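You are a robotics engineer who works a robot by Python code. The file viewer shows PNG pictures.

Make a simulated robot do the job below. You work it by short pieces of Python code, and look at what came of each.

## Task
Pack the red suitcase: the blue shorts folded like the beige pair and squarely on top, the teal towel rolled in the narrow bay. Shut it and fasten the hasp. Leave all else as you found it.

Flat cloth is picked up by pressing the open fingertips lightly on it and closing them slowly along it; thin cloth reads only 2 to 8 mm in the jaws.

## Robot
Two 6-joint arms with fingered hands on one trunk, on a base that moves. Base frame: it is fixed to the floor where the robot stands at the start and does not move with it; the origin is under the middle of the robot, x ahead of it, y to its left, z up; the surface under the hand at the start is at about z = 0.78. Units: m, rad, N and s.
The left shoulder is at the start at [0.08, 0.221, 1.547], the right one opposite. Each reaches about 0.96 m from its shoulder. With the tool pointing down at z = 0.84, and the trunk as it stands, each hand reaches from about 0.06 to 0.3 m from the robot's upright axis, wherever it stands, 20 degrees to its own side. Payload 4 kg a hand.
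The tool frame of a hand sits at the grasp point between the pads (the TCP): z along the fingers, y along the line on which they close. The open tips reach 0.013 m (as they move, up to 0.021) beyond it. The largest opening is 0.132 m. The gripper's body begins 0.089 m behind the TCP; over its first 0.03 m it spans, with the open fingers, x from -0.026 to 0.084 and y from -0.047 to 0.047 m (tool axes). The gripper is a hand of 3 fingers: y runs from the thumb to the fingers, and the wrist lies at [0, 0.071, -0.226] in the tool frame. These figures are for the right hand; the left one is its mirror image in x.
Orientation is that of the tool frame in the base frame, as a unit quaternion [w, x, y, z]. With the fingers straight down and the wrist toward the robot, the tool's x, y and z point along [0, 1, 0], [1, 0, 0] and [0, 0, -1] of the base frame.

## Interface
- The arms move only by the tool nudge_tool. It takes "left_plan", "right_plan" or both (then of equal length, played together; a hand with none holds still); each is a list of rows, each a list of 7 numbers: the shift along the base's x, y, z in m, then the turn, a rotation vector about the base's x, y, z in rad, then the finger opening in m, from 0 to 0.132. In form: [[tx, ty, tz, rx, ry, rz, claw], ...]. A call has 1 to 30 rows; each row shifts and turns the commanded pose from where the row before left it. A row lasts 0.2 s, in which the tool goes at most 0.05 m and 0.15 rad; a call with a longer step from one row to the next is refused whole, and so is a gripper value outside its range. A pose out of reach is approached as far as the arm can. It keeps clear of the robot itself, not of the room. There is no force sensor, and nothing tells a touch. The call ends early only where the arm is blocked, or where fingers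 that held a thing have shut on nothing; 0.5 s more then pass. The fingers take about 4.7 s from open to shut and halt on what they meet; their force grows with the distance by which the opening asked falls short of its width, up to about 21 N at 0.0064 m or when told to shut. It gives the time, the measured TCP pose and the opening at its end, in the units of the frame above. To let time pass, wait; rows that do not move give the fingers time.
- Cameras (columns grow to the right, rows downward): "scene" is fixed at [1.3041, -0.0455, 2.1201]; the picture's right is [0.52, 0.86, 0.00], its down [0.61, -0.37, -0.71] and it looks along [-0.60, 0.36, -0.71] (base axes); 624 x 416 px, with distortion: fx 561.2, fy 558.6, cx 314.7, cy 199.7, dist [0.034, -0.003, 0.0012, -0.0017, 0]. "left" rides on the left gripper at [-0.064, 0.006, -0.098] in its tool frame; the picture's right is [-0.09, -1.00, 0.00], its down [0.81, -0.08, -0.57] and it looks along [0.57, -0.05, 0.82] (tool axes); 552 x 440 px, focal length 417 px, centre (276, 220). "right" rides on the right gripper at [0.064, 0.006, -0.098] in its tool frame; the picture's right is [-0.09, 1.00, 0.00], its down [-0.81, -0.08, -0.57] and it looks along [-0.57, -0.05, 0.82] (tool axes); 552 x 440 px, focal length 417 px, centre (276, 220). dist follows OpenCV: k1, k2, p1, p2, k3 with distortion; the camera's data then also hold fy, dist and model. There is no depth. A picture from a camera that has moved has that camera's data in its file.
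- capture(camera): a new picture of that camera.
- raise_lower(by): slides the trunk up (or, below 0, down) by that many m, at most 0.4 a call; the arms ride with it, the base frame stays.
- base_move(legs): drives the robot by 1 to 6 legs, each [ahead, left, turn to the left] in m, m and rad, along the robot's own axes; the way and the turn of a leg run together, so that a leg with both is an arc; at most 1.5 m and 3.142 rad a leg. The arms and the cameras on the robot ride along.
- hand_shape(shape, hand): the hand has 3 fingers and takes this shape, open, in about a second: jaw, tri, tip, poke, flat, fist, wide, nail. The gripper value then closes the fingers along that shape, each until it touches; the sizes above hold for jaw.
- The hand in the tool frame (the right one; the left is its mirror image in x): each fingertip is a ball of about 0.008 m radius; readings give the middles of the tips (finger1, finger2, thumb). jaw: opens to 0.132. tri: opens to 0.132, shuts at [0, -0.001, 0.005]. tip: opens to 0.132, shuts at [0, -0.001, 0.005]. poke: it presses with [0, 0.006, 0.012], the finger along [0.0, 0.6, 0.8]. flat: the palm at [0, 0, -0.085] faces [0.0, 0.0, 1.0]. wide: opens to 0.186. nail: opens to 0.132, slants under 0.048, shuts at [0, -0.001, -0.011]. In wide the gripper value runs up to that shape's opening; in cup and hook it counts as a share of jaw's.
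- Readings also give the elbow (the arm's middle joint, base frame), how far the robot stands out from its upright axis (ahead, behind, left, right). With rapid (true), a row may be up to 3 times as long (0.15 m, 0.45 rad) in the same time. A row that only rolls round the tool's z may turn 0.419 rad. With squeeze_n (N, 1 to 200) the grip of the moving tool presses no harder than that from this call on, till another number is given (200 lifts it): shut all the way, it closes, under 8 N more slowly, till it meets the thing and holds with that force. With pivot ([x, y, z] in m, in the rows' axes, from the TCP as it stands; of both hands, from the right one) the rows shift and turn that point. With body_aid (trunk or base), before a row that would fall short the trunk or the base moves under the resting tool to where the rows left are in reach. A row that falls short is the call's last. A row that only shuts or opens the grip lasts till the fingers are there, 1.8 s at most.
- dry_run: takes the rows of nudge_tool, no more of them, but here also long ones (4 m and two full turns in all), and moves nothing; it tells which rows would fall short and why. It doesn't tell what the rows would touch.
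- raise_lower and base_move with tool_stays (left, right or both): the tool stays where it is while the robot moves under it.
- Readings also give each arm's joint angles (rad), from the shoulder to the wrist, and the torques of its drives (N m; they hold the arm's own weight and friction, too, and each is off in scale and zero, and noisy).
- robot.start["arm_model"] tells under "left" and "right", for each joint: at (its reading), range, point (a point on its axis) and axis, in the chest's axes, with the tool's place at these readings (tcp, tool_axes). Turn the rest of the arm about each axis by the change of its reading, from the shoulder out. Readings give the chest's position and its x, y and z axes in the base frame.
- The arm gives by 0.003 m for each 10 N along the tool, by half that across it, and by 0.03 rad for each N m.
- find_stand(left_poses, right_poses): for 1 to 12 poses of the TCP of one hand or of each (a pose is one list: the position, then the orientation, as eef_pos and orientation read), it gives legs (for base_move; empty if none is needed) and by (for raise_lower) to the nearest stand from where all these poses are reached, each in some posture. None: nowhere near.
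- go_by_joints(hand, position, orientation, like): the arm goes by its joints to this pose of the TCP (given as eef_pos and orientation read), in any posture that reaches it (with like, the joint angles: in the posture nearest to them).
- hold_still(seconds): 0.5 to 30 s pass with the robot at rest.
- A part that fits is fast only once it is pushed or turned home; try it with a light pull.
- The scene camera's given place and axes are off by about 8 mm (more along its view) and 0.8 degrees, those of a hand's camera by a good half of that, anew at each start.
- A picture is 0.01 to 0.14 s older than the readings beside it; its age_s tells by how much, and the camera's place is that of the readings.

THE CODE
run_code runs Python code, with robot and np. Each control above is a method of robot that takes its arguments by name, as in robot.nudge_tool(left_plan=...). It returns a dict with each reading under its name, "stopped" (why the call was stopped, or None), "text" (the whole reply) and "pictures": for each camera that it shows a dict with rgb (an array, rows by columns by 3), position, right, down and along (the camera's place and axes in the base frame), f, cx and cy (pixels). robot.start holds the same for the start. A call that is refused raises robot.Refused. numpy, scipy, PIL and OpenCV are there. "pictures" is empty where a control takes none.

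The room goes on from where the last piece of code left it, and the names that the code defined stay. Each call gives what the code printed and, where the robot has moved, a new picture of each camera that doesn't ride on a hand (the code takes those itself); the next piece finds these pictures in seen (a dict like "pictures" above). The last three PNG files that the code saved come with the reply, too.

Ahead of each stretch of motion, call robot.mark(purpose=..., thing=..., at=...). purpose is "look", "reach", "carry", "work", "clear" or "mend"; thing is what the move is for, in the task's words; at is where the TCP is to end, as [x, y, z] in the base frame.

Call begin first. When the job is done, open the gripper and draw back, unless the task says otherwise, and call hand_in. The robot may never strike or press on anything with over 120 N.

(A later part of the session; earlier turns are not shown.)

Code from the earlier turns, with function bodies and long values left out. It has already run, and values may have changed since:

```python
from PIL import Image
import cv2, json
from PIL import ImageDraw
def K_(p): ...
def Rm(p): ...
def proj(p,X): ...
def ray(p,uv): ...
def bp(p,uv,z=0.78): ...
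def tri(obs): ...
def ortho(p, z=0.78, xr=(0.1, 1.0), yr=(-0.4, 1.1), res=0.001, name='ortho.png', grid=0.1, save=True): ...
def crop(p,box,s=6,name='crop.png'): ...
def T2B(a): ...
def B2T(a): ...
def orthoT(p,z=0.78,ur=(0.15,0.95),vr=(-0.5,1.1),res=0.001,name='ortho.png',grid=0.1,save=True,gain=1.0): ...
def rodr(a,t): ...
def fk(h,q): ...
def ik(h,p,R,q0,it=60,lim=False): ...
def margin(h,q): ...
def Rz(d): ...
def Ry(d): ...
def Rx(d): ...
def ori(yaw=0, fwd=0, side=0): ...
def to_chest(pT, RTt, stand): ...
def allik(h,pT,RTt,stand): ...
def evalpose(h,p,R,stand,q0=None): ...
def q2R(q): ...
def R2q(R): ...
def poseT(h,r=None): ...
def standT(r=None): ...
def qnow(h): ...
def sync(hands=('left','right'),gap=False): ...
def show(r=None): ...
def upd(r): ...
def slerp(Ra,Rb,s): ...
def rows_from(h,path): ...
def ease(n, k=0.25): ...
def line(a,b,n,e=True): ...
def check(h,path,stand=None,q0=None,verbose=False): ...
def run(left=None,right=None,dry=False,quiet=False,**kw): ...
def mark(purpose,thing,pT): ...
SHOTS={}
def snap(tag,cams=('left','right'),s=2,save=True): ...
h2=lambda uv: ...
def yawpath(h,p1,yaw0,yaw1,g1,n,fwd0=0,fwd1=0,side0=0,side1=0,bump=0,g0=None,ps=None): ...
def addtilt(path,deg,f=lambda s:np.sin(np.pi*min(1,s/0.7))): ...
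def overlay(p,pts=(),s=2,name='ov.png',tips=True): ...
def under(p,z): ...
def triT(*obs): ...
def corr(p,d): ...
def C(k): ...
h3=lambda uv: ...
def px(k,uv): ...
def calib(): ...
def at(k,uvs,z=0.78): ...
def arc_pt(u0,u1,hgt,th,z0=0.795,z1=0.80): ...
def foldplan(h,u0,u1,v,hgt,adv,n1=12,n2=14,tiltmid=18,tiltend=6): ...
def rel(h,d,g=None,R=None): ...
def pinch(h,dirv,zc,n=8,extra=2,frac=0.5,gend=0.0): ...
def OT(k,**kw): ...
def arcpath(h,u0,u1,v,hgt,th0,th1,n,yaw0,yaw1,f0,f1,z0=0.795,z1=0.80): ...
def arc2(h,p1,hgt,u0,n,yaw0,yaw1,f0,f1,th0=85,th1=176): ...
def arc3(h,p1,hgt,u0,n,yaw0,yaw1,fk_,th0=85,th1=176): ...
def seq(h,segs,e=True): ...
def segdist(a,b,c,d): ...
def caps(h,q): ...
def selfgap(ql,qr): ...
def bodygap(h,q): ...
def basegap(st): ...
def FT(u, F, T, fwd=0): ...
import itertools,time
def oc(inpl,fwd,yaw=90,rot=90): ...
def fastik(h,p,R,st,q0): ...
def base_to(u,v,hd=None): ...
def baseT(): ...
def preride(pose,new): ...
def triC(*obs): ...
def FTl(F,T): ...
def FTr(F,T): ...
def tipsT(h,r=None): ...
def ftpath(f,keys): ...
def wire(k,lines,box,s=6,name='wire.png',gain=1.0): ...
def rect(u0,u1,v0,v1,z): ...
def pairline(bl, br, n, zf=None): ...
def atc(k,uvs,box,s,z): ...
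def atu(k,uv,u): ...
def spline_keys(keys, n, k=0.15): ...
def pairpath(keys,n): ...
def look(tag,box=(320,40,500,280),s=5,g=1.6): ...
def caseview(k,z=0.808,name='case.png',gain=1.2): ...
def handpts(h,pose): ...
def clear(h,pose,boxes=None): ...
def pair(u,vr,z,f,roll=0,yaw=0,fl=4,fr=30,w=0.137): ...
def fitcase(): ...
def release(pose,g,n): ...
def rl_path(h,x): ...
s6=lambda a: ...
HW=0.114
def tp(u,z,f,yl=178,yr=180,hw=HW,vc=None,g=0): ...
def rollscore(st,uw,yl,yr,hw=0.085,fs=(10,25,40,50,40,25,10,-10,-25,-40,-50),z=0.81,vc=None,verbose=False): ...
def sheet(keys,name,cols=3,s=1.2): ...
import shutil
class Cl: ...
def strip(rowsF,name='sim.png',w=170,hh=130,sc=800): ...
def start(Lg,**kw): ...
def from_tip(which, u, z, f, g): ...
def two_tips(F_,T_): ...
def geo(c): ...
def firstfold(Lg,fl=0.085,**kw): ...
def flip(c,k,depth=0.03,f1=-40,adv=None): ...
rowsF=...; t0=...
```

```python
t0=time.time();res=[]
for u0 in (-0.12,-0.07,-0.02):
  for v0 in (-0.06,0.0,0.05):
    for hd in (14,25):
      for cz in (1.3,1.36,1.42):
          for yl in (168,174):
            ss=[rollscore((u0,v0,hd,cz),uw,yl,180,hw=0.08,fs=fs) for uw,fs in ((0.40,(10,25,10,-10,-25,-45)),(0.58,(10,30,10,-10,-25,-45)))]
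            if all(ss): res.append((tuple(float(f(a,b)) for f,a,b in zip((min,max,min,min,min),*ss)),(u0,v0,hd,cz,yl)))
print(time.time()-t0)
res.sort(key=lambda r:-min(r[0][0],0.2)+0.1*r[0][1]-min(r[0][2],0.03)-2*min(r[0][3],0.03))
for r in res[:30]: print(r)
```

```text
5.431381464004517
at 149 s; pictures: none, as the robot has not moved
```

```python
for st in [(-0.02,0.0,14,1.42),(-0.02,0.0,14,1.32),(0.04,0.0,25,1.42),(0.04,0.0,25,1.34),(0.104,0.0,25,1.42),(0.104,0.0,25,1.34)]:
    print(st)
    for uw in (0.38,0.44,0.5,0.56,0.62):
        o=[]
        for fs in ((10,25),(10,-10,-25),(10,-10,-25,-35),(10,-10,-25,-45)):
            s=rollscore(st,uw,170,180,hw=0.08,fs=fs); o.append(None if s is None else tuple(float(x) for x in s[:4]))
        print('  ',uw,o)
```

```text
(-0.02, 0.0, 14, 1.42)
   0.38 [(0.51, 0.43, 0.047, 0.012), (0.21, 0.38, 0.047, 0.012), (0.18, 0.38, 0.047, 0.012), (0.16, 0.38, 0.047, 0.012)]
   0.44 [(0.44, 0.37, 0.045, -0.001), (0.19, 0.37, 0.045, -0.001), (0.17, 0.37, 0.045, -0.001), (0.15, 0.5, 0.045, -0.001)]
   0.5 [(0.4, 0.36, 0.043, 0.012), (0.19, 0.36, 0.043, 0.012), (0.17, 0.36, 0.043, 0.012), None]
   0.56 [(0.38, 0.38, 0.042, 0.049), (0.2, 0.45, 0.042, 0.049), None, None]
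   0.62 [(0.4, 0.4, 0.041, 0.099), None, None, None]
(-0.02, 0.0, 14, 1.32)
   0.38 [(0.36, 0.32, 0.042, 0.006), (0.16, 0.39, 0.042, 0.006), (0.14, 0.39, 0.042, 0.006), (0.08, 0.39, 0.042, 0.006)]
   0.44 [(0.31, 0.32, 0.039, -0.003), (0.15, 0.36, 0.039, -0.003), (0.13, 0.36, 0.039, -0.003), (0.12, 0.39, 0.039, -0.003)]
   0.5 [(0.28, 0.31, 0.038, 0.014), (0.14, 0.33, 0.038, 0.014), (0.13, 0.33, 0.038, 0.014), (0.12, 0.52, 0.038, 0.014)]
   0.56 [(0.27, 0.3, 0.037, 0.05), (0.15, 0.32, 0.037, 0.05), (0.14, 0.34, 0.037, 0.05), None]
   0.62 [(0.27, 0.3, 0.036, 0.094), (0.17, 0.55, 0.036, 0.094), None, None]
(0.04, 0.0, 25, 1.42)
   0.38 [(0.51, 0.45, 0.051, 0.026), (0.22, 0.38, 0.051, 0.026), (0.18, 0.38, 0.051, 0.026), (0.16, 0.38, 0.051, 0.026)]
   0.44 [(0.45, 0.38, 0.047, 0.029), (0.2, 0.39, 0.047, 0.029), (0.17, 0.39, 0.047, 0.029), (0.15, 0.46, 0.047, 0.029)]
   0.5 [(0.41, 0.34, 0.045, 0.021), (0.19, 0.38, 0.045, 0.021), (0.17, 0.38, 0.045, 0.021), (0.17, 0.91, 0.045, 0.021)]
   0.56 [(0.39, 0.36, 0.043, 0.015), (0.2, 0.38, 0.043, 0.015), None, None]
   0.62 [(0.39, 0.37, 0.041, 0.037), None, None, None]
(0.04, 0.0, 25, 1.34)
   0.38 [(0.41, 0.31, 0.046, 0.025), (0.18, 0.39, 0.046, 0.025), (0.15, 0.39, 0.046, 0.025), (0.12, 0.39, 0.046, 0.025)]
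   0.44 [(0.35, 0.32, 0.043, 0.028), (0.16, 0.37, 0.043, 0.028), (0.14, 0.37, 0.043, 0.028), (0.13, 0.38, 0.043, 0.028)]
   0.5 [(0.31, 0.31, 0.04, 0.018), (0.15, 0.34, 0.04, 0.018), (0.14, 0.34, 0.04, 0.018), (0.12, 0.5, 0.04, 0.018)]
   0.56 [(0.29, 0.31, 0.039, 0.015), (0.15, 0.32, 0.039, 0.015), (0.14, 0.32, 0.039, 0.015), None]
   0.62 [(0.29, 0.31, 0.037, 0.039), (0.17, 0.48, 0.037, 0.039), None, None]
(0.104, 0.0, 25, 1.42)
   0.38 [(0.33, 0.54, 0.053, 0.005), (0.25, 0.38, 0.053, 0.005), (0.21, 0.38, 0.053, 0.005), (0.18, 0.38, 0.053, 0.005)]
   0.44 [(0.5, 0.46, 0.051, 0.026), (0.22, 0.38, 0.051, 0.026), (0.18, 0.38, 0.051, 0.026), (0.16, 0.38, 0.051, 0.026)]
   0.5 [(0.46, 0.39, 0.048, 0.029), (0.2, 0.39, 0.048, 0.029), (0.17, 0.39, 0.048, 0.029), (0.15, 0.45, 0.048, 0.029)]
   0.56 [(0.41, 0.34, 0.045, 0.022), (0.19, 0.38, 0.045, 0.022), (0.17, 0.38, 0.045, 0.022), (0.16, 0.77, 0.045, 0.022)]
   0.62 [(0.39, 0.36, 0.043, 0.015), (0.19, 0.37, 0.043, 0.015), None, None]
(0.104, 0.0, 25, 1.34)
   0.38 [(0.23, 0.41, 0.049, 0.005), (0.2, 0.4, 0.049, 0.005), (0.15, 0.4, 0.049, 0.005), (0.06, 0.4, 0.049, 0.005)]
   0.44 [(0.4, 0.32, 0.046, 0.025), (0.18, 0.4, 0.046, 0.025), (0.15, 0.4, 0.046, 0.025), (0.12, 0.4, 0.046, 0.025)]
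   0.5 [(0.35, 0.32, 0.043, 0.028), (0.16, 0.37, 0.043, 0.028), (0.14, 0.37, 0.043, 0.028), (0.13, 0.38, 0.043, 0.028)]
   0.56 [(0.31, 0.31, 0.041, 0.019), (0.15, 0.35, 0.041, 0.019), (0.14, 0.35, 0.041, 0.019), (0.12, 0.49, 0.041, 0.019)]
   0.62 [(0.29, 0.31, 0.039, 0.015), (0.15, 0.32, 0.039, 0.015), (0.14, 0.32, 0.039, 0.015), None]
at 149 s; pictures: none, as the robot has not moved
```

```python
for st,vc,yl in [((0.104,0.005,14,1.40),0.17,162),((0.104,0.005,14,1.40),0.222,168),((0.05,0.0,14,1.40),0.17,162),((0.05,0.0,14,1.40),0.19,165),((0.06,0.0,26,1.40),0.222,168),((0.07,0.0,28,1.38),0.24,170)]:
    print(st,vc,yl,basegap(st))
    for uw in (0.38,0.44,0.5,0.56):
        o=[]
        for fs in ((10,25,35),(10,-10,-25,-35),(10,-10,-25,-45)):
            s=rollscore(st,uw,yl,180,hw=0.08,fs=fs,vc=vc); o.append(None if s is None else tuple(float(x) for x in s[:4]))
        print('  ',uw,o)
print(rollscore((0.06,0.0,26,1.40),0.44,168,180,hw=0.08,fs=(10,25,35,25,10,-10,-25,-45),verbose=True))
```

```text
(0.104, 0.005, 14, 1.4) 0.17 162 (np.float64(0.131), np.float64(0.02))
   0.38 [(0.33, 0.6, 0.061, 0.001), (0.19, 0.44, 0.061, 0.001), (0.16, 0.44, 0.061, 0.001)]
   0.44 [(0.5, 0.59, 0.057, 0.017), (0.18, 0.43, 0.057, 0.017), (0.15, 0.43, 0.057, 0.017)]
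   0.5 [(0.45, 0.54, 0.054, 0.033), (0.17, 0.41, 0.054, 0.033), (0.15, 0.41, 0.054, 0.033)]
   0.56 [(0.41, 0.47, 0.051, 0.025), (0.18, 0.38, 0.051, 0.025), (0.16, 0.45, 0.051, 0.025)]
(0.104, 0.005, 14, 1.4) 0.222 168 (np.float64(0.131), np.float64(0.02))
   0.38 [(0.35, 0.55, 0.047, -0.017), (0.25, 0.38, 0.047, -0.017), (0.21, 0.38, 0.047, -0.017)]
   0.44 [(0.52, 0.48, 0.052, 0.011), (0.21, 0.39, 0.052, 0.011), (0.18, 0.39, 0.052, 0.011)]
   0.5 [(0.51, 0.47, 0.049, 0.018), (0.19, 0.38, 0.049, 0.018), (0.17, 0.38, 0.049, 0.018)]
   0.56 [(0.44, 0.46, 0.046, 0.001), (0.18, 0.36, 0.046, 0.001), (0.16, 0.46, 0.046, 0.001)]
(0.05, 0.0, 14, 1.4) 0.17 162 (np.float64(0.139), np.float64(0.074))
   0.38 [(0.49, 0.56, 0.058, 0.015), (0.19, 0.42, 0.058, 0.015), (0.16, 0.42, 0.058, 0.015)]
   0.44 [(0.48, 0.53, 0.054, 0.031), (0.18, 0.4, 0.054, 0.031), (0.16, 0.4, 0.054, 0.031)]
   0.5 [(0.43, 0.47, 0.052, 0.025), (0.19, 0.38, 0.052, 0.025), (0.17, 0.44, 0.052, 0.025)]
   0.56 [(0.41, 0.43, 0.05, 0.01), (0.2, 0.34, 0.05, 0.01), (0.2, 0.7, 0.05, 0.01)]
(0.05, 0.0, 14, 1.4) 0.19 165 (np.float64(0.139), np.float64(0.074))
   0.38 [(0.49, 0.51, 0.055, 0.018), (0.19, 0.41, 0.055, 0.018), (0.17, 0.41, 0.055, 0.018)]
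   0.44 [(0.49, 0.52, 0.051, 0.028), (0.18, 0.4, 0.051, 0.028), (0.16, 0.4, 0.051, 0.028)]
   0.5 [(0.43, 0.48, 0.049, 0.015), (0.18, 0.37, 0.049, 0.015), (0.16, 0.44, 0.049, 0.015)]
   0.56 [(0.4, 0.44, 0.047, 0.007), (0.19, 0.35, 0.047, 0.007), (0.19, 0.7, 0.047, 0.007)]
(0.06, 0.0, 26, 1.4) 0.222 168 (np.float64(0.149), np.float64(0.049))
   0.38 [(0.36, 0.45, 0.054, 0.021), (0.21, 0.38, 0.054, 0.021), (0.19, 0.38, 0.054, 0.021)]
   0.44 [(0.49, 0.46, 0.05, 0.031), (0.2, 0.38, 0.05, 0.031), (0.18, 0.41, 0.05, 0.031)]
   0.5 [(0.44, 0.44, 0.047, 0.023), (0.19, 0.37, 0.047, 0.023), (0.18, 0.56, 0.047, 0.023)]
   0.56 [(0.41, 0.43, 0.045, 0.015), (0.21, 0.38, 0.045, 0.015), None]
(0.07, 0.0, 28, 1.38) 0.24 170 (np.float64(0.144), np.float64(0.036))
   0.38 [(0.3, 0.4, 0.051, 0.02), (0.22, 0.37, 0.051, 0.02), (0.19, 0.37, 0.051, 0.02)]
   0.44 [(0.48, 0.41, 0.048, 0.03), (0.2, 0.38, 0.048, 0.03), (0.18, 0.39, 0.048, 0.03)]
   0.5 [(0.42, 0.39, 0.045, 0.023), (0.19, 0.37, 0.045, 0.023), (0.17, 0.52, 0.045, 0.023)]
   0.56 [(0.39, 0.37, 0.042, 0.014), (0.19, 0.35, 0.042, 0.014), None]
10 [-0.18 -0.18  1.86  0.44 -0.91  2.51] [-0.79 -0.15  1.83 -0.83 -1.39 -1.87]
25 [-0.12 -0.31  1.86  0.78 -0.63  2.15] [-0.94 -0.18  1.75 -1.13 -1.41 -1.65]
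35 [-0.09 -0.36  1.82  1.23 -0.52  1.69] [-1.03 -0.18  1.66 -1.31 -1.46 -1.51]
25 [-0.12 -0.31  1.86  0.78 -0.63  2.15] [-0.94 -0.18  1.75 -1.13 -1.41 -1.65]
10 [-0.18 -0.18  1.86  0.44 -0.91  2.51] [-0.79 -0.15  1.83 -0.83 -1.39 -1.87]
-10 [-0.23  0.02  1.72  0.25 -1.28  2.71] [-0.58 -0.06  1.81 -0.44 -1.48 -2.13]
-25 [-0.26  0.18  1.52  0.18 -1.49  2.78] [-0.44  0.03  1.71 -0.2  -1.58 -2.26]
-45 [-0.29  0.41  1.12  0.12 -1.65  2.83] [-0.31  0.18  1.46  0.06 -1.7  -2.38]
(np.float64(0.18), np.float64(0.46), np.float64(0.05), np.float64(0.031), np.float64(1.02))
at 149 s; pictures: none, as the robot has not moved
```

```python
VC=0.18
keys=[(0.83,0.222,1.31,12,172),(0.84,0.19,1.265,12,171),(0.825,0.18,1.232,12,170),(0.76,0.18,1.20,12,170),(0.66,0.18,1.15,10,170),(0.575,0.18,1.10,8,170)]
K_=spline_keys(keys,20)
L=[];R=[]
for u,v,z,f,yl in K_:
    a,b=tp(u,z,f,yl,180,HW,v);L.append(a);R.append(b)
ql=check('left',L)[-1];qr=check('right',R)[-1];run(L,R,dry=True)
st=standT();st2=(st[0],st[1],st[2],st[3]-0.17)
a0,b0=tp(0.575,0.93,8,170,180);a1,b1=tp(0.385,0.865,5,170,180)
qs=check('left',line(a0,a1,12),st2,ql);qs2=check('right',line(b0,b1,12),st2,qr);print([bodygap('right',q) for q in qs2],selfgap(qs[-1],qs2[-1]))
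rowsF=[]
for Lg in (0.02,0.03):
    c=Cl(Lg);c.x=np.c_[np.full(c.N,0.83),0.53-0.004+c.l-np.arange(c.N)*c.l];c.hp=(0.83,0.53,0,0.006)
    c.move([(u,z-0.78,f,0.006) for u,v,z,f,yl in K_],pin=True,snapn=0,vmax=0.003);x1=c.x.copy()
    c.move([(0.575,0.15,8,0.006)],pin=True,snapn=0,vmax=0.003);x2=c.x.copy()
    c.move([(0.385,0.085,5,0.006)],pin=True,snapn=0,vmax=0.003);x3=c.x.copy()
    rowsF.append([(x,None) for x in (x1,x2,x3)]);print(x1[-1],x2[-1],x3[-1])
strip(rowsF,w=450,hh=300)
```

```text
left worst margin (rad,row,joint) (np.float64(0.14), 2, 5) max joint step 0.08 end q [-0.05 -0.02  2.03  0.27 -1.22  2.78]
right worst margin (rad,row,joint) (np.float64(0.27), 2, 5) max joint step 0.06 end q [-0.57 -0.02  2.04 -0.58 -1.4  -2.41]
left rows 20 max step 0.0227 0.012
right rows 20 max step 0.0227 0.009
every row is in reach
left fingertips at the last pose, as now bent (base frame): [[0.436, 0.478, 1.096], [0.44, 0.455, 1.094], [0.451, 0.469, 1.1]]
right fingertips at the last pose, as now bent (base frame): [[0.516, 0.237, 1.094], [0.508, 0.26, 1.095], [0.528, 0.254, 1.1]]
left worst margin (rad,row,joint) (np.float64(0.23), 0, 5) max joint step 0.05 end q [ 0.14 -0.53  2.27  0.43 -1.07  2.5 ]
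right worst margin (rad,row,joint) (np.float64(0.43), 11, 4) max joint step 0.06 end q [-1.08 -0.3   2.12 -0.75 -1.58 -1.92]
[np.float64(0.018), np.float64(0.023), np.float64(0.031), np.float64(0.04), np.float64(0.039), np.float64(0.037), np.float64(0.031), np.float64(0.025), np.float64(0.021), np.float64(0.018), np.float64(0.013), np.float64(0.01)] (np.float64(0.111), 'fore', 'wr')
[0.8459 0.0022] [0.8459 0.0022] [0.8399 0.0022]
[0.8475 0.0022] [0.8474 0.0022] [0.8395 0.0022]
at 149 s; pictures: scene, sim.png
```

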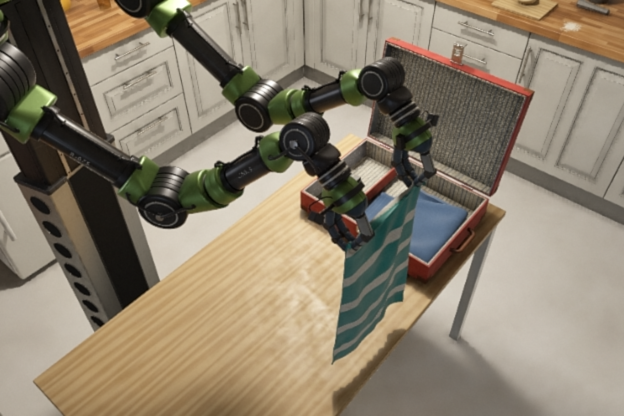

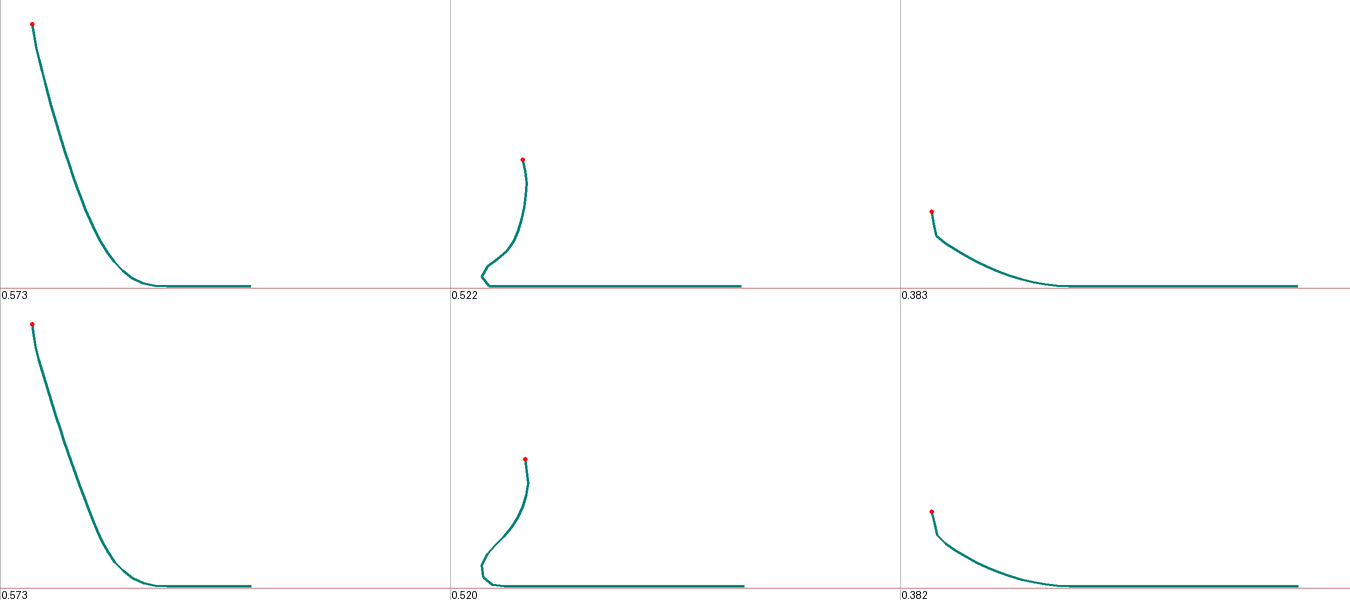

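```python
mark('carry','teal towel',[0.575,VC,1.10])
run(L,R)
snap('u1',cams=('left','right','scene'),save=False)
OT('u1s',z=0.782,ur=(0.25,0.95),vr=(-0.15,0.55),res=0.001,name='o.png')
sheet(['u1l','u1r'],'a.png',cols=2,s=1.4)
```

```text
t 153.4 stopped None stand [ 0.101  0.005 13.97   1.579]
left [0.5742 0.2948 1.1004] err [-0.0008  0.0008  0.0004] rot [ 0.003 -0.    -0.003] gap 0.0086 tips [[-0.012, 0.0087, 0.0039], [0.0116, 0.0078, 0.0039], [0.001, -0.0065, 0.0004]]
    q [-0.049, -0.021, 0.0, 2.033, 0.272, -1.215, 2.772] tau [0.24, 8.33, 0.12, 7.34, 0.09, 0.87, -0.09]
right [0.5753 0.0666 1.0997] err [ 0.0003  0.0006 -0.0003] rot [ 0.002 -0.004 -0.   ] gap 0.0106 tips [[0.0117, 0.011, 0.004], [-0.0115, 0.0099, 0.0038], [0.0001, -0.0073, 0.0008]]
    q [-0.572, -0.03, 0.0, 2.039, -0.585, -1.388, -2.403] tau [-0.92, 6.34, 1.67, 8.59, -0.25, 0.16, -0.13]
at 154 s; pictures: scene, o.png, a.png
```

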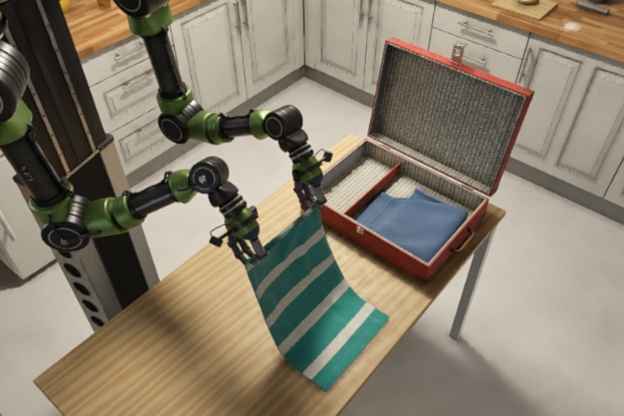

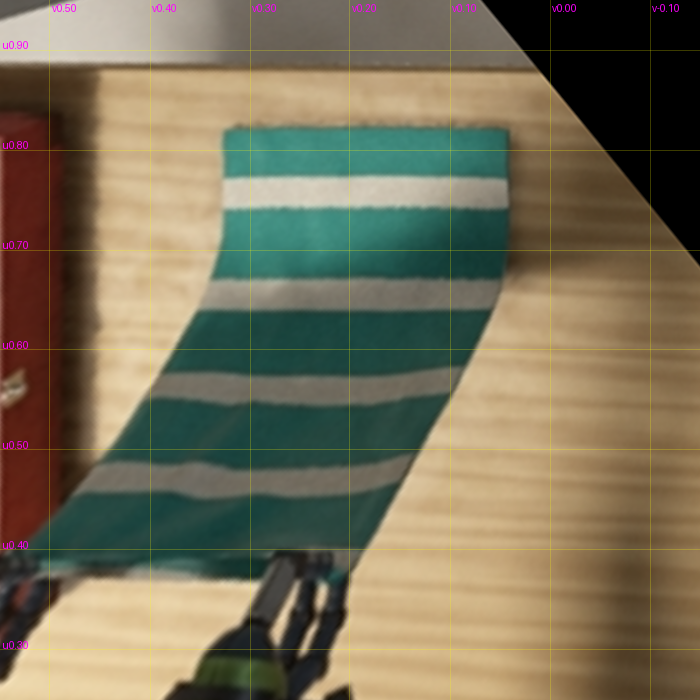

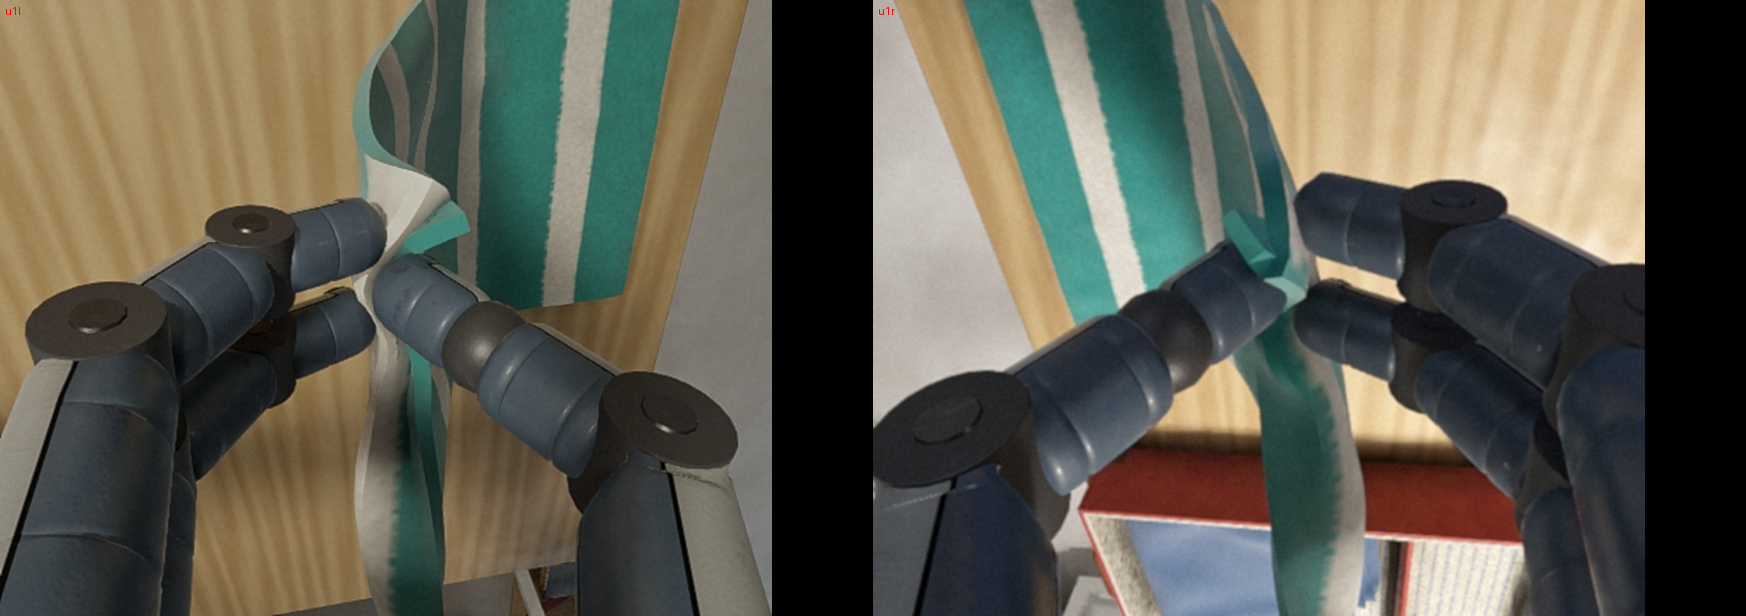

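```python
mark('carry','teal towel',[0.575,VC,0.93])
upd(robot.raise_lower(by=-0.17)); sync(); show()
snap('u2',cams=('left','right','scene'),save=False)
wire('u2s',[],(200,200,420,416),s=5,name='w.png',gain=1.2)
sheet(['u2l','u2r'],'a.png',cols=2,s=1.4)
```

```text
t 156.3 stopped None stand [ 0.101  0.005 13.97   1.409]
left [0.574  0.2951 0.9309] err [0. 0. 0.] rot [0. 0. 0.] gap 0.0086 tips [[-0.012, 0.0087, 0.0039], [0.0116, 0.0078, 0.0039], [0.001, -0.0065, 0.0004]]
    q [-0.047, -0.021, 0.0, 2.035, 0.272, -1.216, 2.772] tau [-0.32, 9.22, 0.07, 6.98, 0.03, 0.76, -0.12]
right [0.5755 0.0664 0.9305] err [0. 0. 0.] rot [0. 0. 0.] gap 0.0106 tips [[0.0117, 0.011, 0.004], [-0.0115, 0.0099, 0.0038], [0.0001, -0.0073, 0.0008]]
    q [-0.571, -0.03, 0.0, 2.04, -0.585, -1.389, -2.405] tau [-0.86, 6.62, 1.68, 8.46, -0.3, 0.23, -0.11]
at 157 s; pictures: scene, w.png, a.png
```

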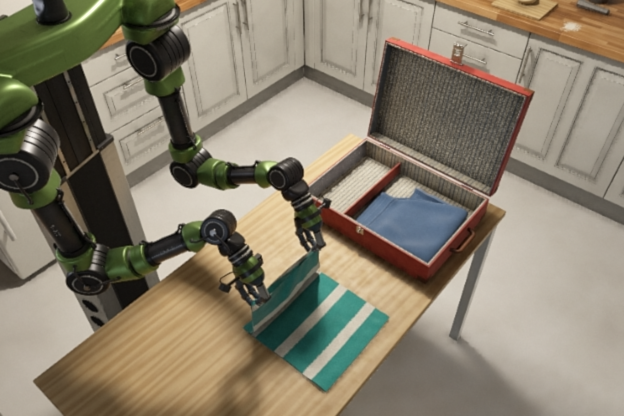

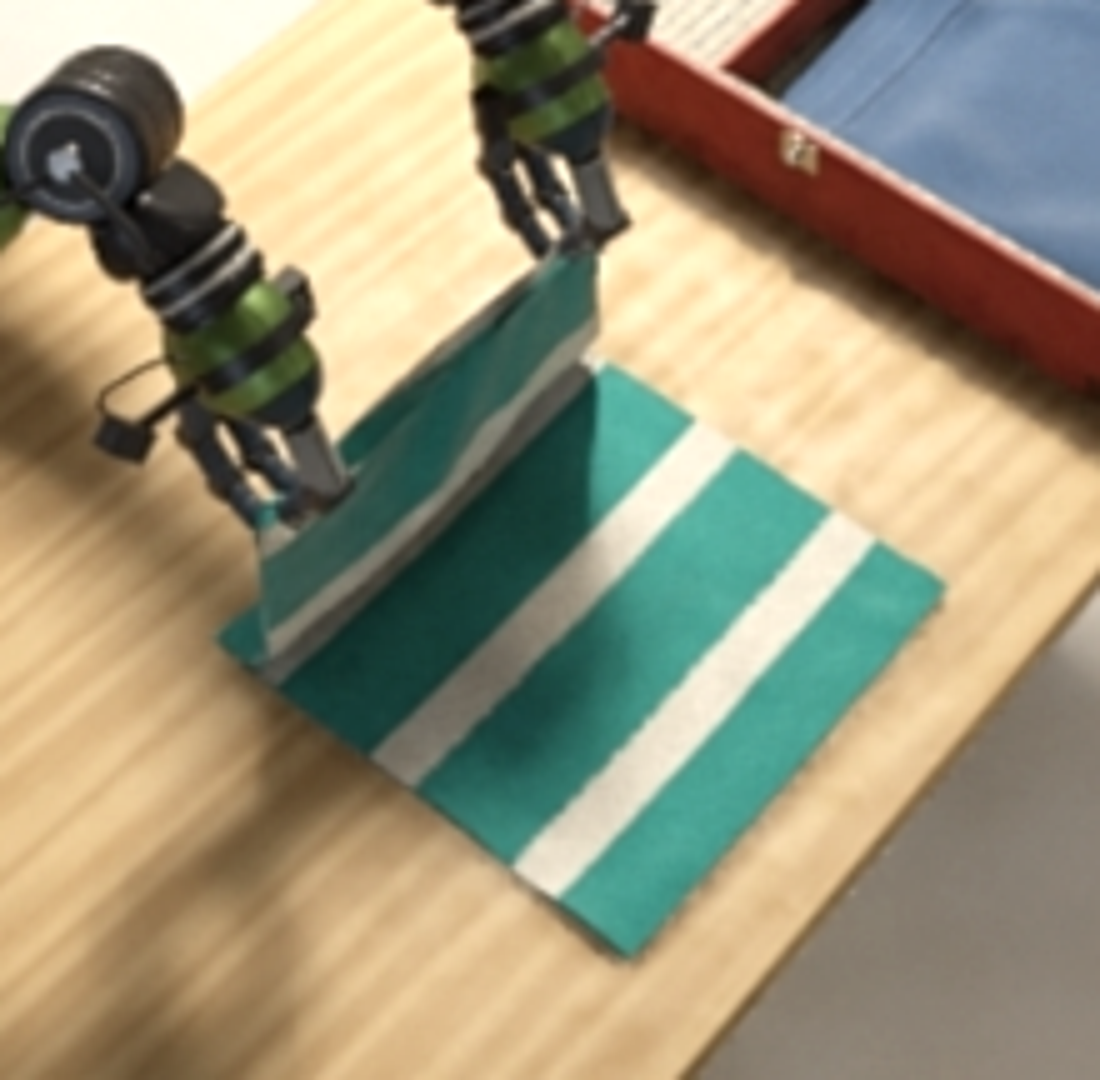

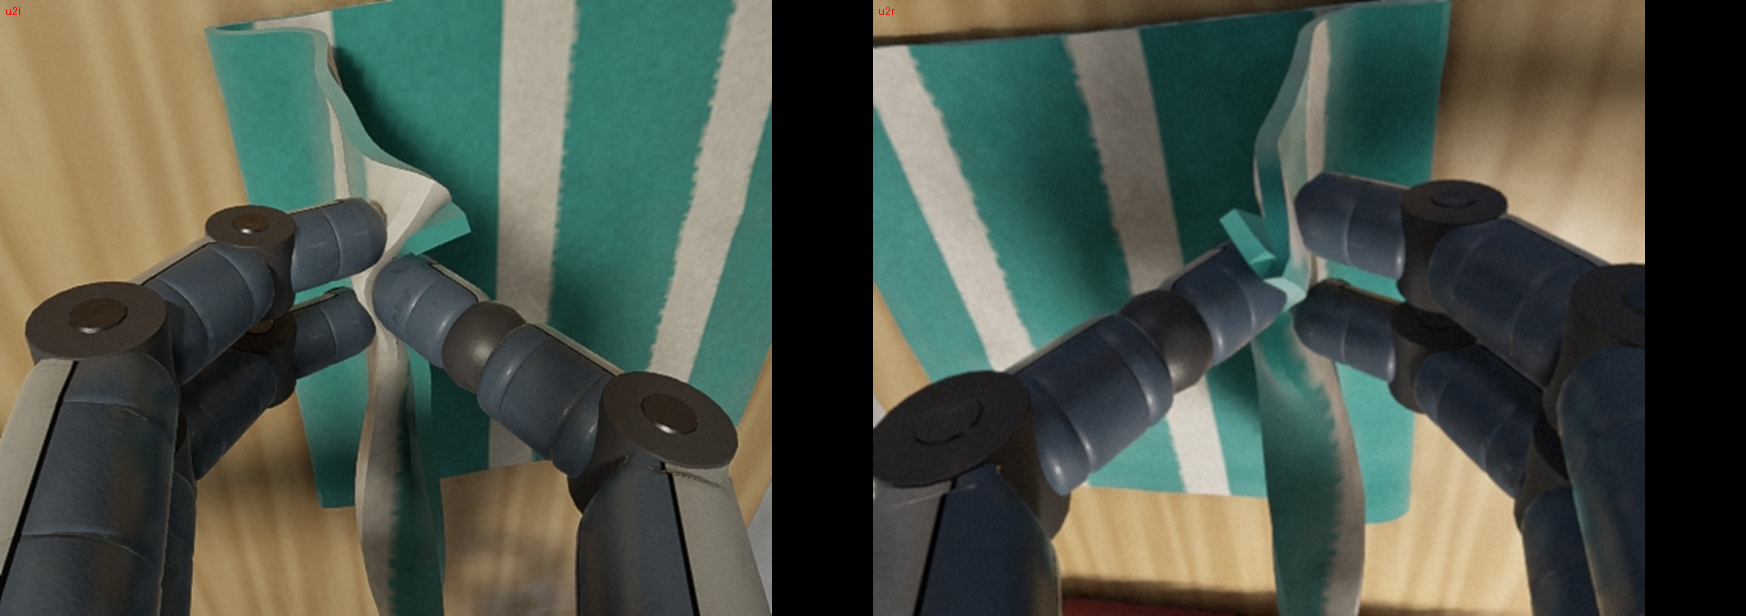

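```python
def side(k,v,ur,zr=(0.76,0.95),res=0.00025,name=None,gain=1.2,lines=()):
    p=C(k);us=np.arange(ur[0],ur[1],res);zs=np.arange(zr[1],zr[0],-res);Uu,Zz=np.meshgrid(us,zs)
    uv=proj(p,T2B(np.c_[Uu.ravel(),np.full(Uu.size,v),Zz.ravel()])).astype(np.float32).reshape(Uu.shape+(2,))
    im=np.clip(cv2.remap(p['rgb'],uv[...,0],uv[...,1],cv2.INTER_CUBIC).astype(float)*gain,0,255).astype(np.uint8);I_=Image.fromarray(im);d=ImageDraw.Draw(I_,'RGBA')
    for x in np.arange(np.ceil(ur[0]/0.02)*0.02,ur[1],0.02): d.line([((x-ur[0])/res,0),((x-ur[0])/res,I_.height)],fill=(255,255,0,50));d.text(((x-ur[0])/res+2,2),f'{x:.2f}',fill=(255,0,255))
    for z in np.arange(0.78,zr[1],0.02): d.line([(0,(zr[1]-z)/res),(I_.width,(zr[1]-z)/res)],fill=(255,255,0,50));d.text((2,(zr[1]-z)/res-11),f'{z:.2f}',fill=(255,0,255))
    for x,col in lines: d.line([((a-ur[0])/res,(zr[1]-0.78-b)/res) for a,b in x],fill=col,width=1)
    if name: I_.save(name)
    return I_
def hcat(ims,name):
    S_=Image.new('RGB',(sum(i.width for i in ims),max(i.height for i in ims)));x=0
    for i in ims: S_.paste(i,(x,0));x+=i.width
    S_.save(name)
ls=[]
for Lg,col in ((0.012,'red'),(0.02,'orange'),(0.03,'blue')):
    c=Cl(Lg,N=42,Ltot=0.505);c.x=np.c_[np.full(c.N,0.83),0.53-0.004+c.l-np.arange(c.N)*c.l];c.hp=(0.83,0.53,0,0.006)
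    c.move([(u,z-0.78,f,0.006) for u,v,z,f,yl in K_],pin=True,snapn=0,vmax=0.003);c.x[-8:,0]+=0
    c.move([(0.575,0.15,8,0.006)],pin=True,snapn=0,vmax=0.003);x=c.x.copy();print(Lg,x[-1],x[:,0].min());ls.append((x,col))
hcat([side('u2s',0.042,(0.48,0.63),lines=ls),side('u2l',0.325,(0.48,0.63),lines=ls),side('u2r',0.040,(0.48,0.63),lines=ls)],'a.png')
wire('u2l',[],(130,0,290,120),s=7,name='w.png',gain=1.2)
wire('u2r',[],(270,0,430,120),s=7,name='w2.png',gain=1.5)
```

```text
0.012 [0.8264 0.0022] 0.537431176125681
0.02 [0.8578 0.0022] 0.5213461639825997
0.03 [0.8563 0.0022] 0.5174605876138179
at 157 s; pictures: a.png, w.png, w2.png
```

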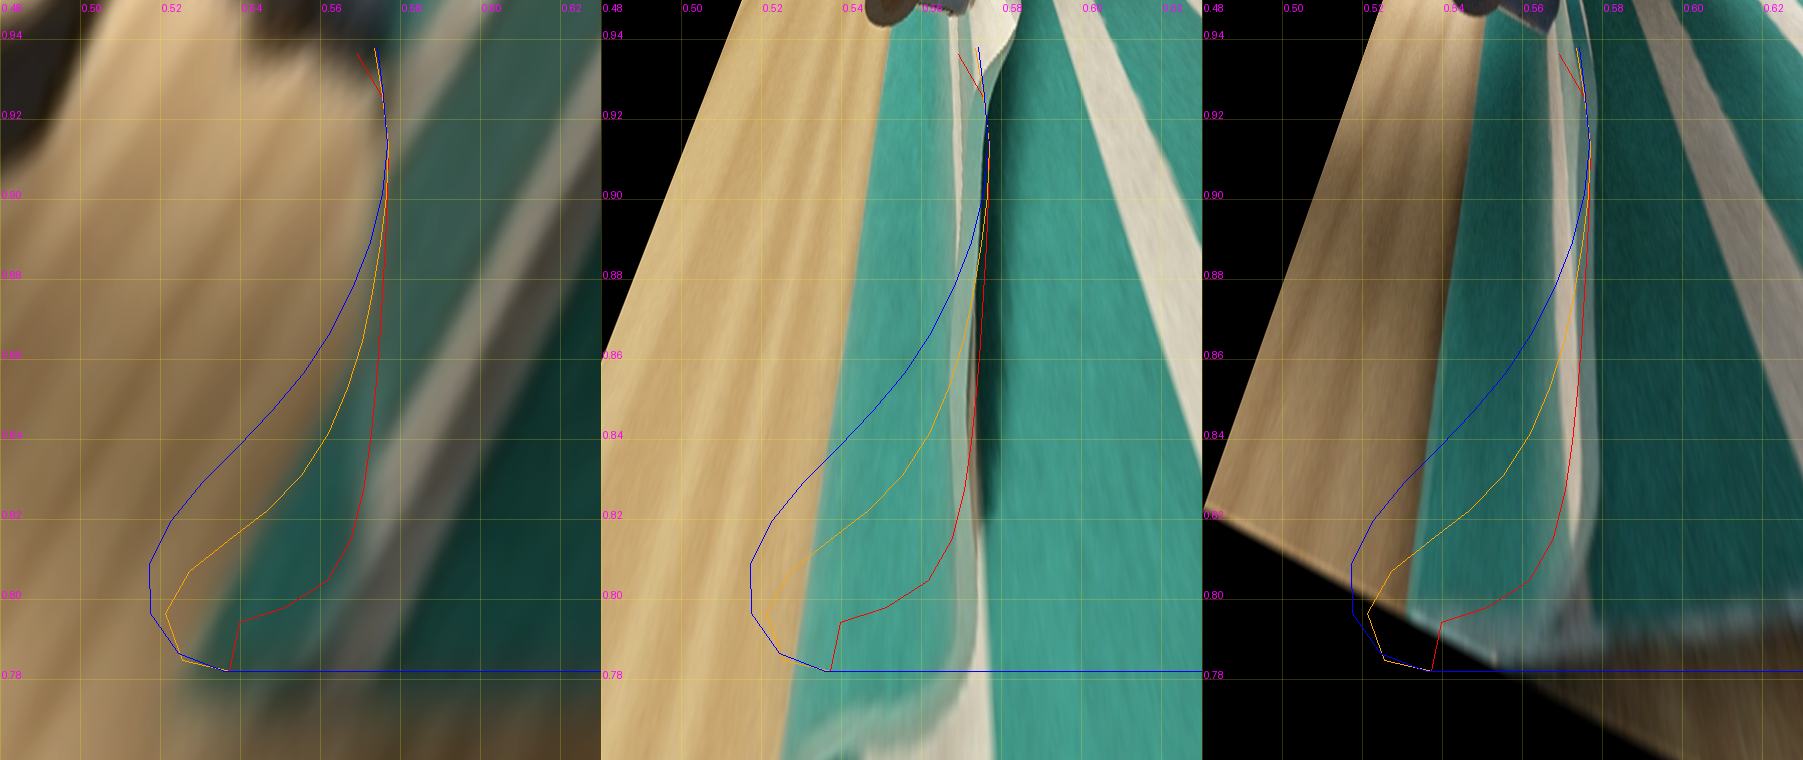

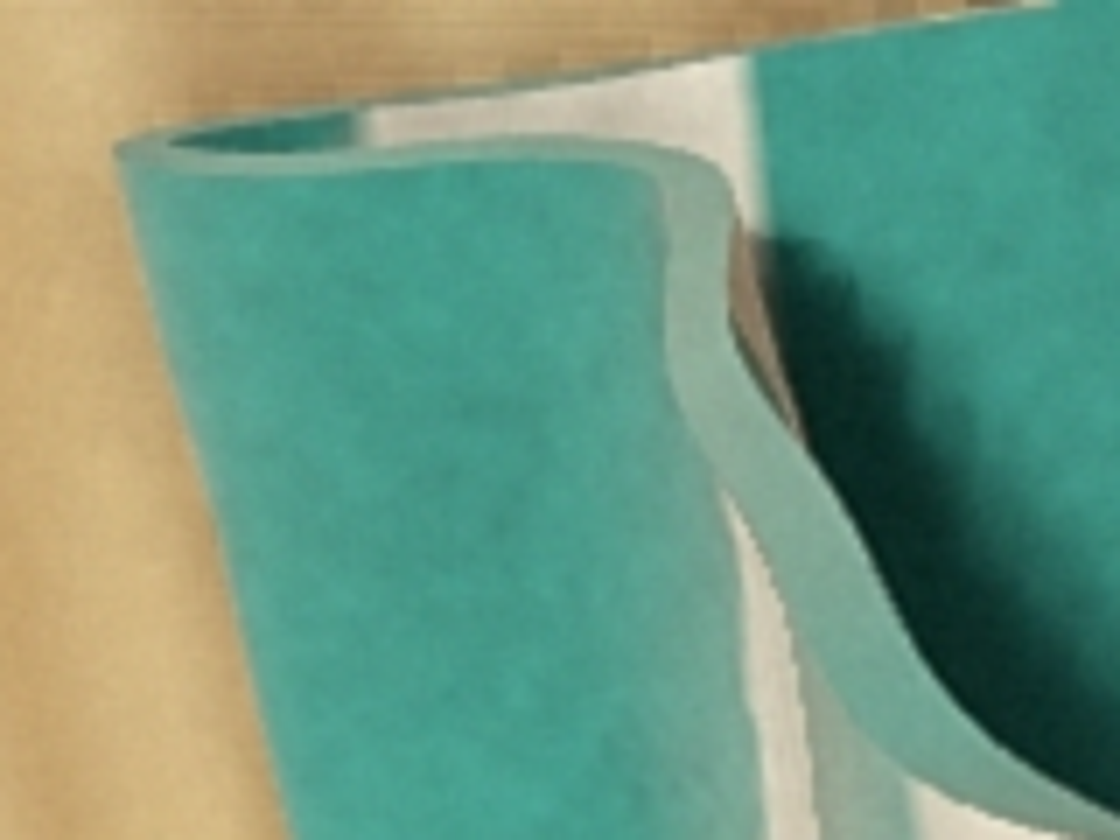

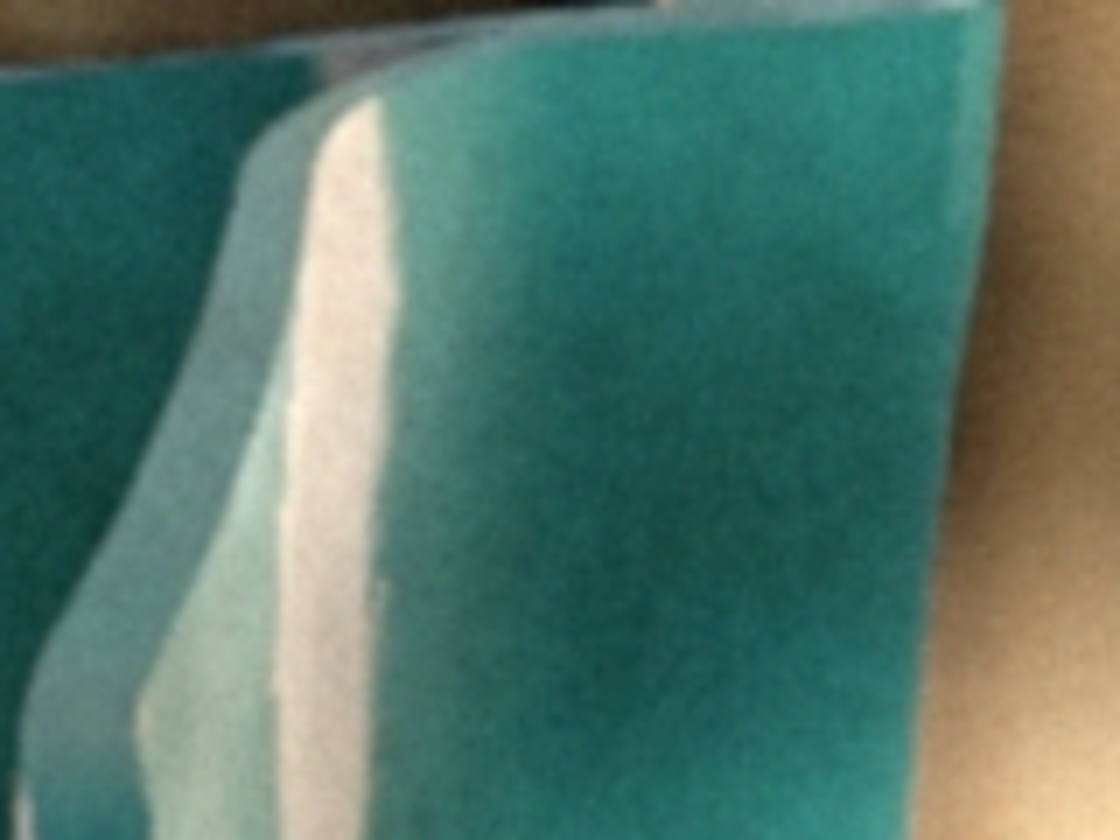

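```python
def mk(Lg=0.012,N=34,**kw):
    c=start(Lg,N=N,**kw);c.kf=300.;c.kc=5000.;return c
def ff(c,fl=0.04):
    # first fold; fl = length from crease to pinch
    H=fl+0.008
    c.move([(-0.07,0.085,5,0.006),(-0.075,H,0,0.006)],pin=True,snapn=0)
    u0=-0.075
    c.move([(u0+0.02,H,-10,0.006),(u0+0.045,H*0.9,-25,0.006),(u0+0.045+fl*0.6,0.024,-35,0.006)],pin=True)
    e=c.hp;c.move([(e[0]+0.018,0.03,-35,0.035),(e[0]+0.025,0.07,-20,0.04)],snapn=0);c.rest()
def fforce(c):
    pen,k,W,n,mu,sid=c.contacts(c.x,c.S);f=pen*k;return min(f[(sid>=0)&(sid<13)].sum(),f[sid>=13].sum())
def close(c,F0,T0,F1,T1,fmax=1.2):
    F0,T0,F1,T1=map(np.array,(F0,T0,F1,T1));n=int(max(np.abs(F1-F0).max(),np.abs(T1-T0).max())/0.001)+1
    for i in range(n):
        s=(i+1)/n;p=two_tips(F0+(F1-F0)*s,T0+(T1-T0)*s);c.step(c.digits(*p));c.hp=p
    while fforce(c)<fmax and c.hp[3]>0.005:
        p=(*c.hp[:3],c.hp[3]-0.0006);c.step(c.digits(*p));c.hp=p
    c.frames.append((c.x.copy(),c.S))
def flip2(c,k,f0=20,f1=-35,depth=None,sh=0.8):
    un,uf,hb=geo(c);w=uf-un;nl=k+1;stack=c.t*nl
    depth=min(w*0.7,0.026+0.004*k) if depth is None else depth
    zT=stack+0.0075;F0=(un-0.018,0.009);T0=(un+depth,zT)
    a=two_tips(F0,T0);up=(a[0],a[1]+0.05,a[2],a[3]);c.hp=up;c.S=c.digits(*up);c.move([a])
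    sp=stack+0.016+0.003;dz=sp*np.sin(np.radians(f0));T1=(un+depth-0.003,max(0.009+dz,zT-0.004));F1=(T1[0]-np.sqrt(max(sp*sp-(T1[1]-0.009)**2,0.012**2)),0.009)
    close(c,F0,T0,F1,T1);u,z,f,g=c.hp
    P_=np.array([uf-stack/2,stack/2]);d=np.array([u,z])-P_;r=np.linalg.norm(d);a0=np.arctan2(d[1],d[0])
    e=from_tip('t',0,0.0145,f1,g);r1=r*sh;ze=e[1];a1=np.arcsin(min(1,(ze-P_[1])/max(r1,1e-3)));ks=[]
    for s in (0.25,0.5,0.75,1):
        an=a0+(a1-a0)*s;rr=r+(r1-r)*max(0,2*s-1);ks.append((P_[0]+rr*np.cos(an)+s*stack*1.3,max(P_[1]+rr*np.sin(an),ze if s==1 else 0),f+(f1-f)*s,g))
    c.move(ks);e=c.hp;tb=c.digits(*e)[0][13]
    c.move([from_tip('t',tb[0]+0.025,tb[1]+0.001,f1,g+0.03),from_tip('t',tb[0]+0.035,0.07,f1*0.5,g+0.035)]);c.rest()
def trial(name,n=6,fl=0.035,fkw={},**kw):
    c=mk(**kw);ff(c,fl);rowsF=[c.frames];c.frames=c.frames[-1:];out=[(c.turn(),round(geo(c)[1]-geo(c)[0],3))]
    for k in range(1,n+1):
        flip2(c,k,**fkw);rowsF.append(c.frames);c.frames=c.frames[-1:];g=geo(c);out.append((c.turn(),round(g[1]-g[0],3),round(g[2],3)))
    print(name,kw,[tuple(float(x) for x in o) for o in out]);strip(rowsF,name,w=170,hh=130,sc=1100);return c
t0=time.time();trial('s1.png',N=34);trial('s2.png',N=42);print(time.time()-t0)
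```

```text
s1.png {'N': 34} [(180.0, 0.059), (180.0, 0.059, 0.007), (180.0, 0.059, 0.008), (180.0, 0.059, 0.007), (180.0, 0.059, 0.007), (180.0, 0.059, 0.008), (180.0, 0.059, 0.008)]
s2.png {'N': 42} [(180.0, 0.058), (180.0, 0.059, 0.008), (180.0, 0.059, 0.008), (180.0, 0.059, 0.008), (180.0, 0.059, 0.008), (180.0, 0.059, 0.008), (180.0, 0.058, 0.009)]
12.879302740097046
at 157 s; pictures: s1.png, s2.png
```

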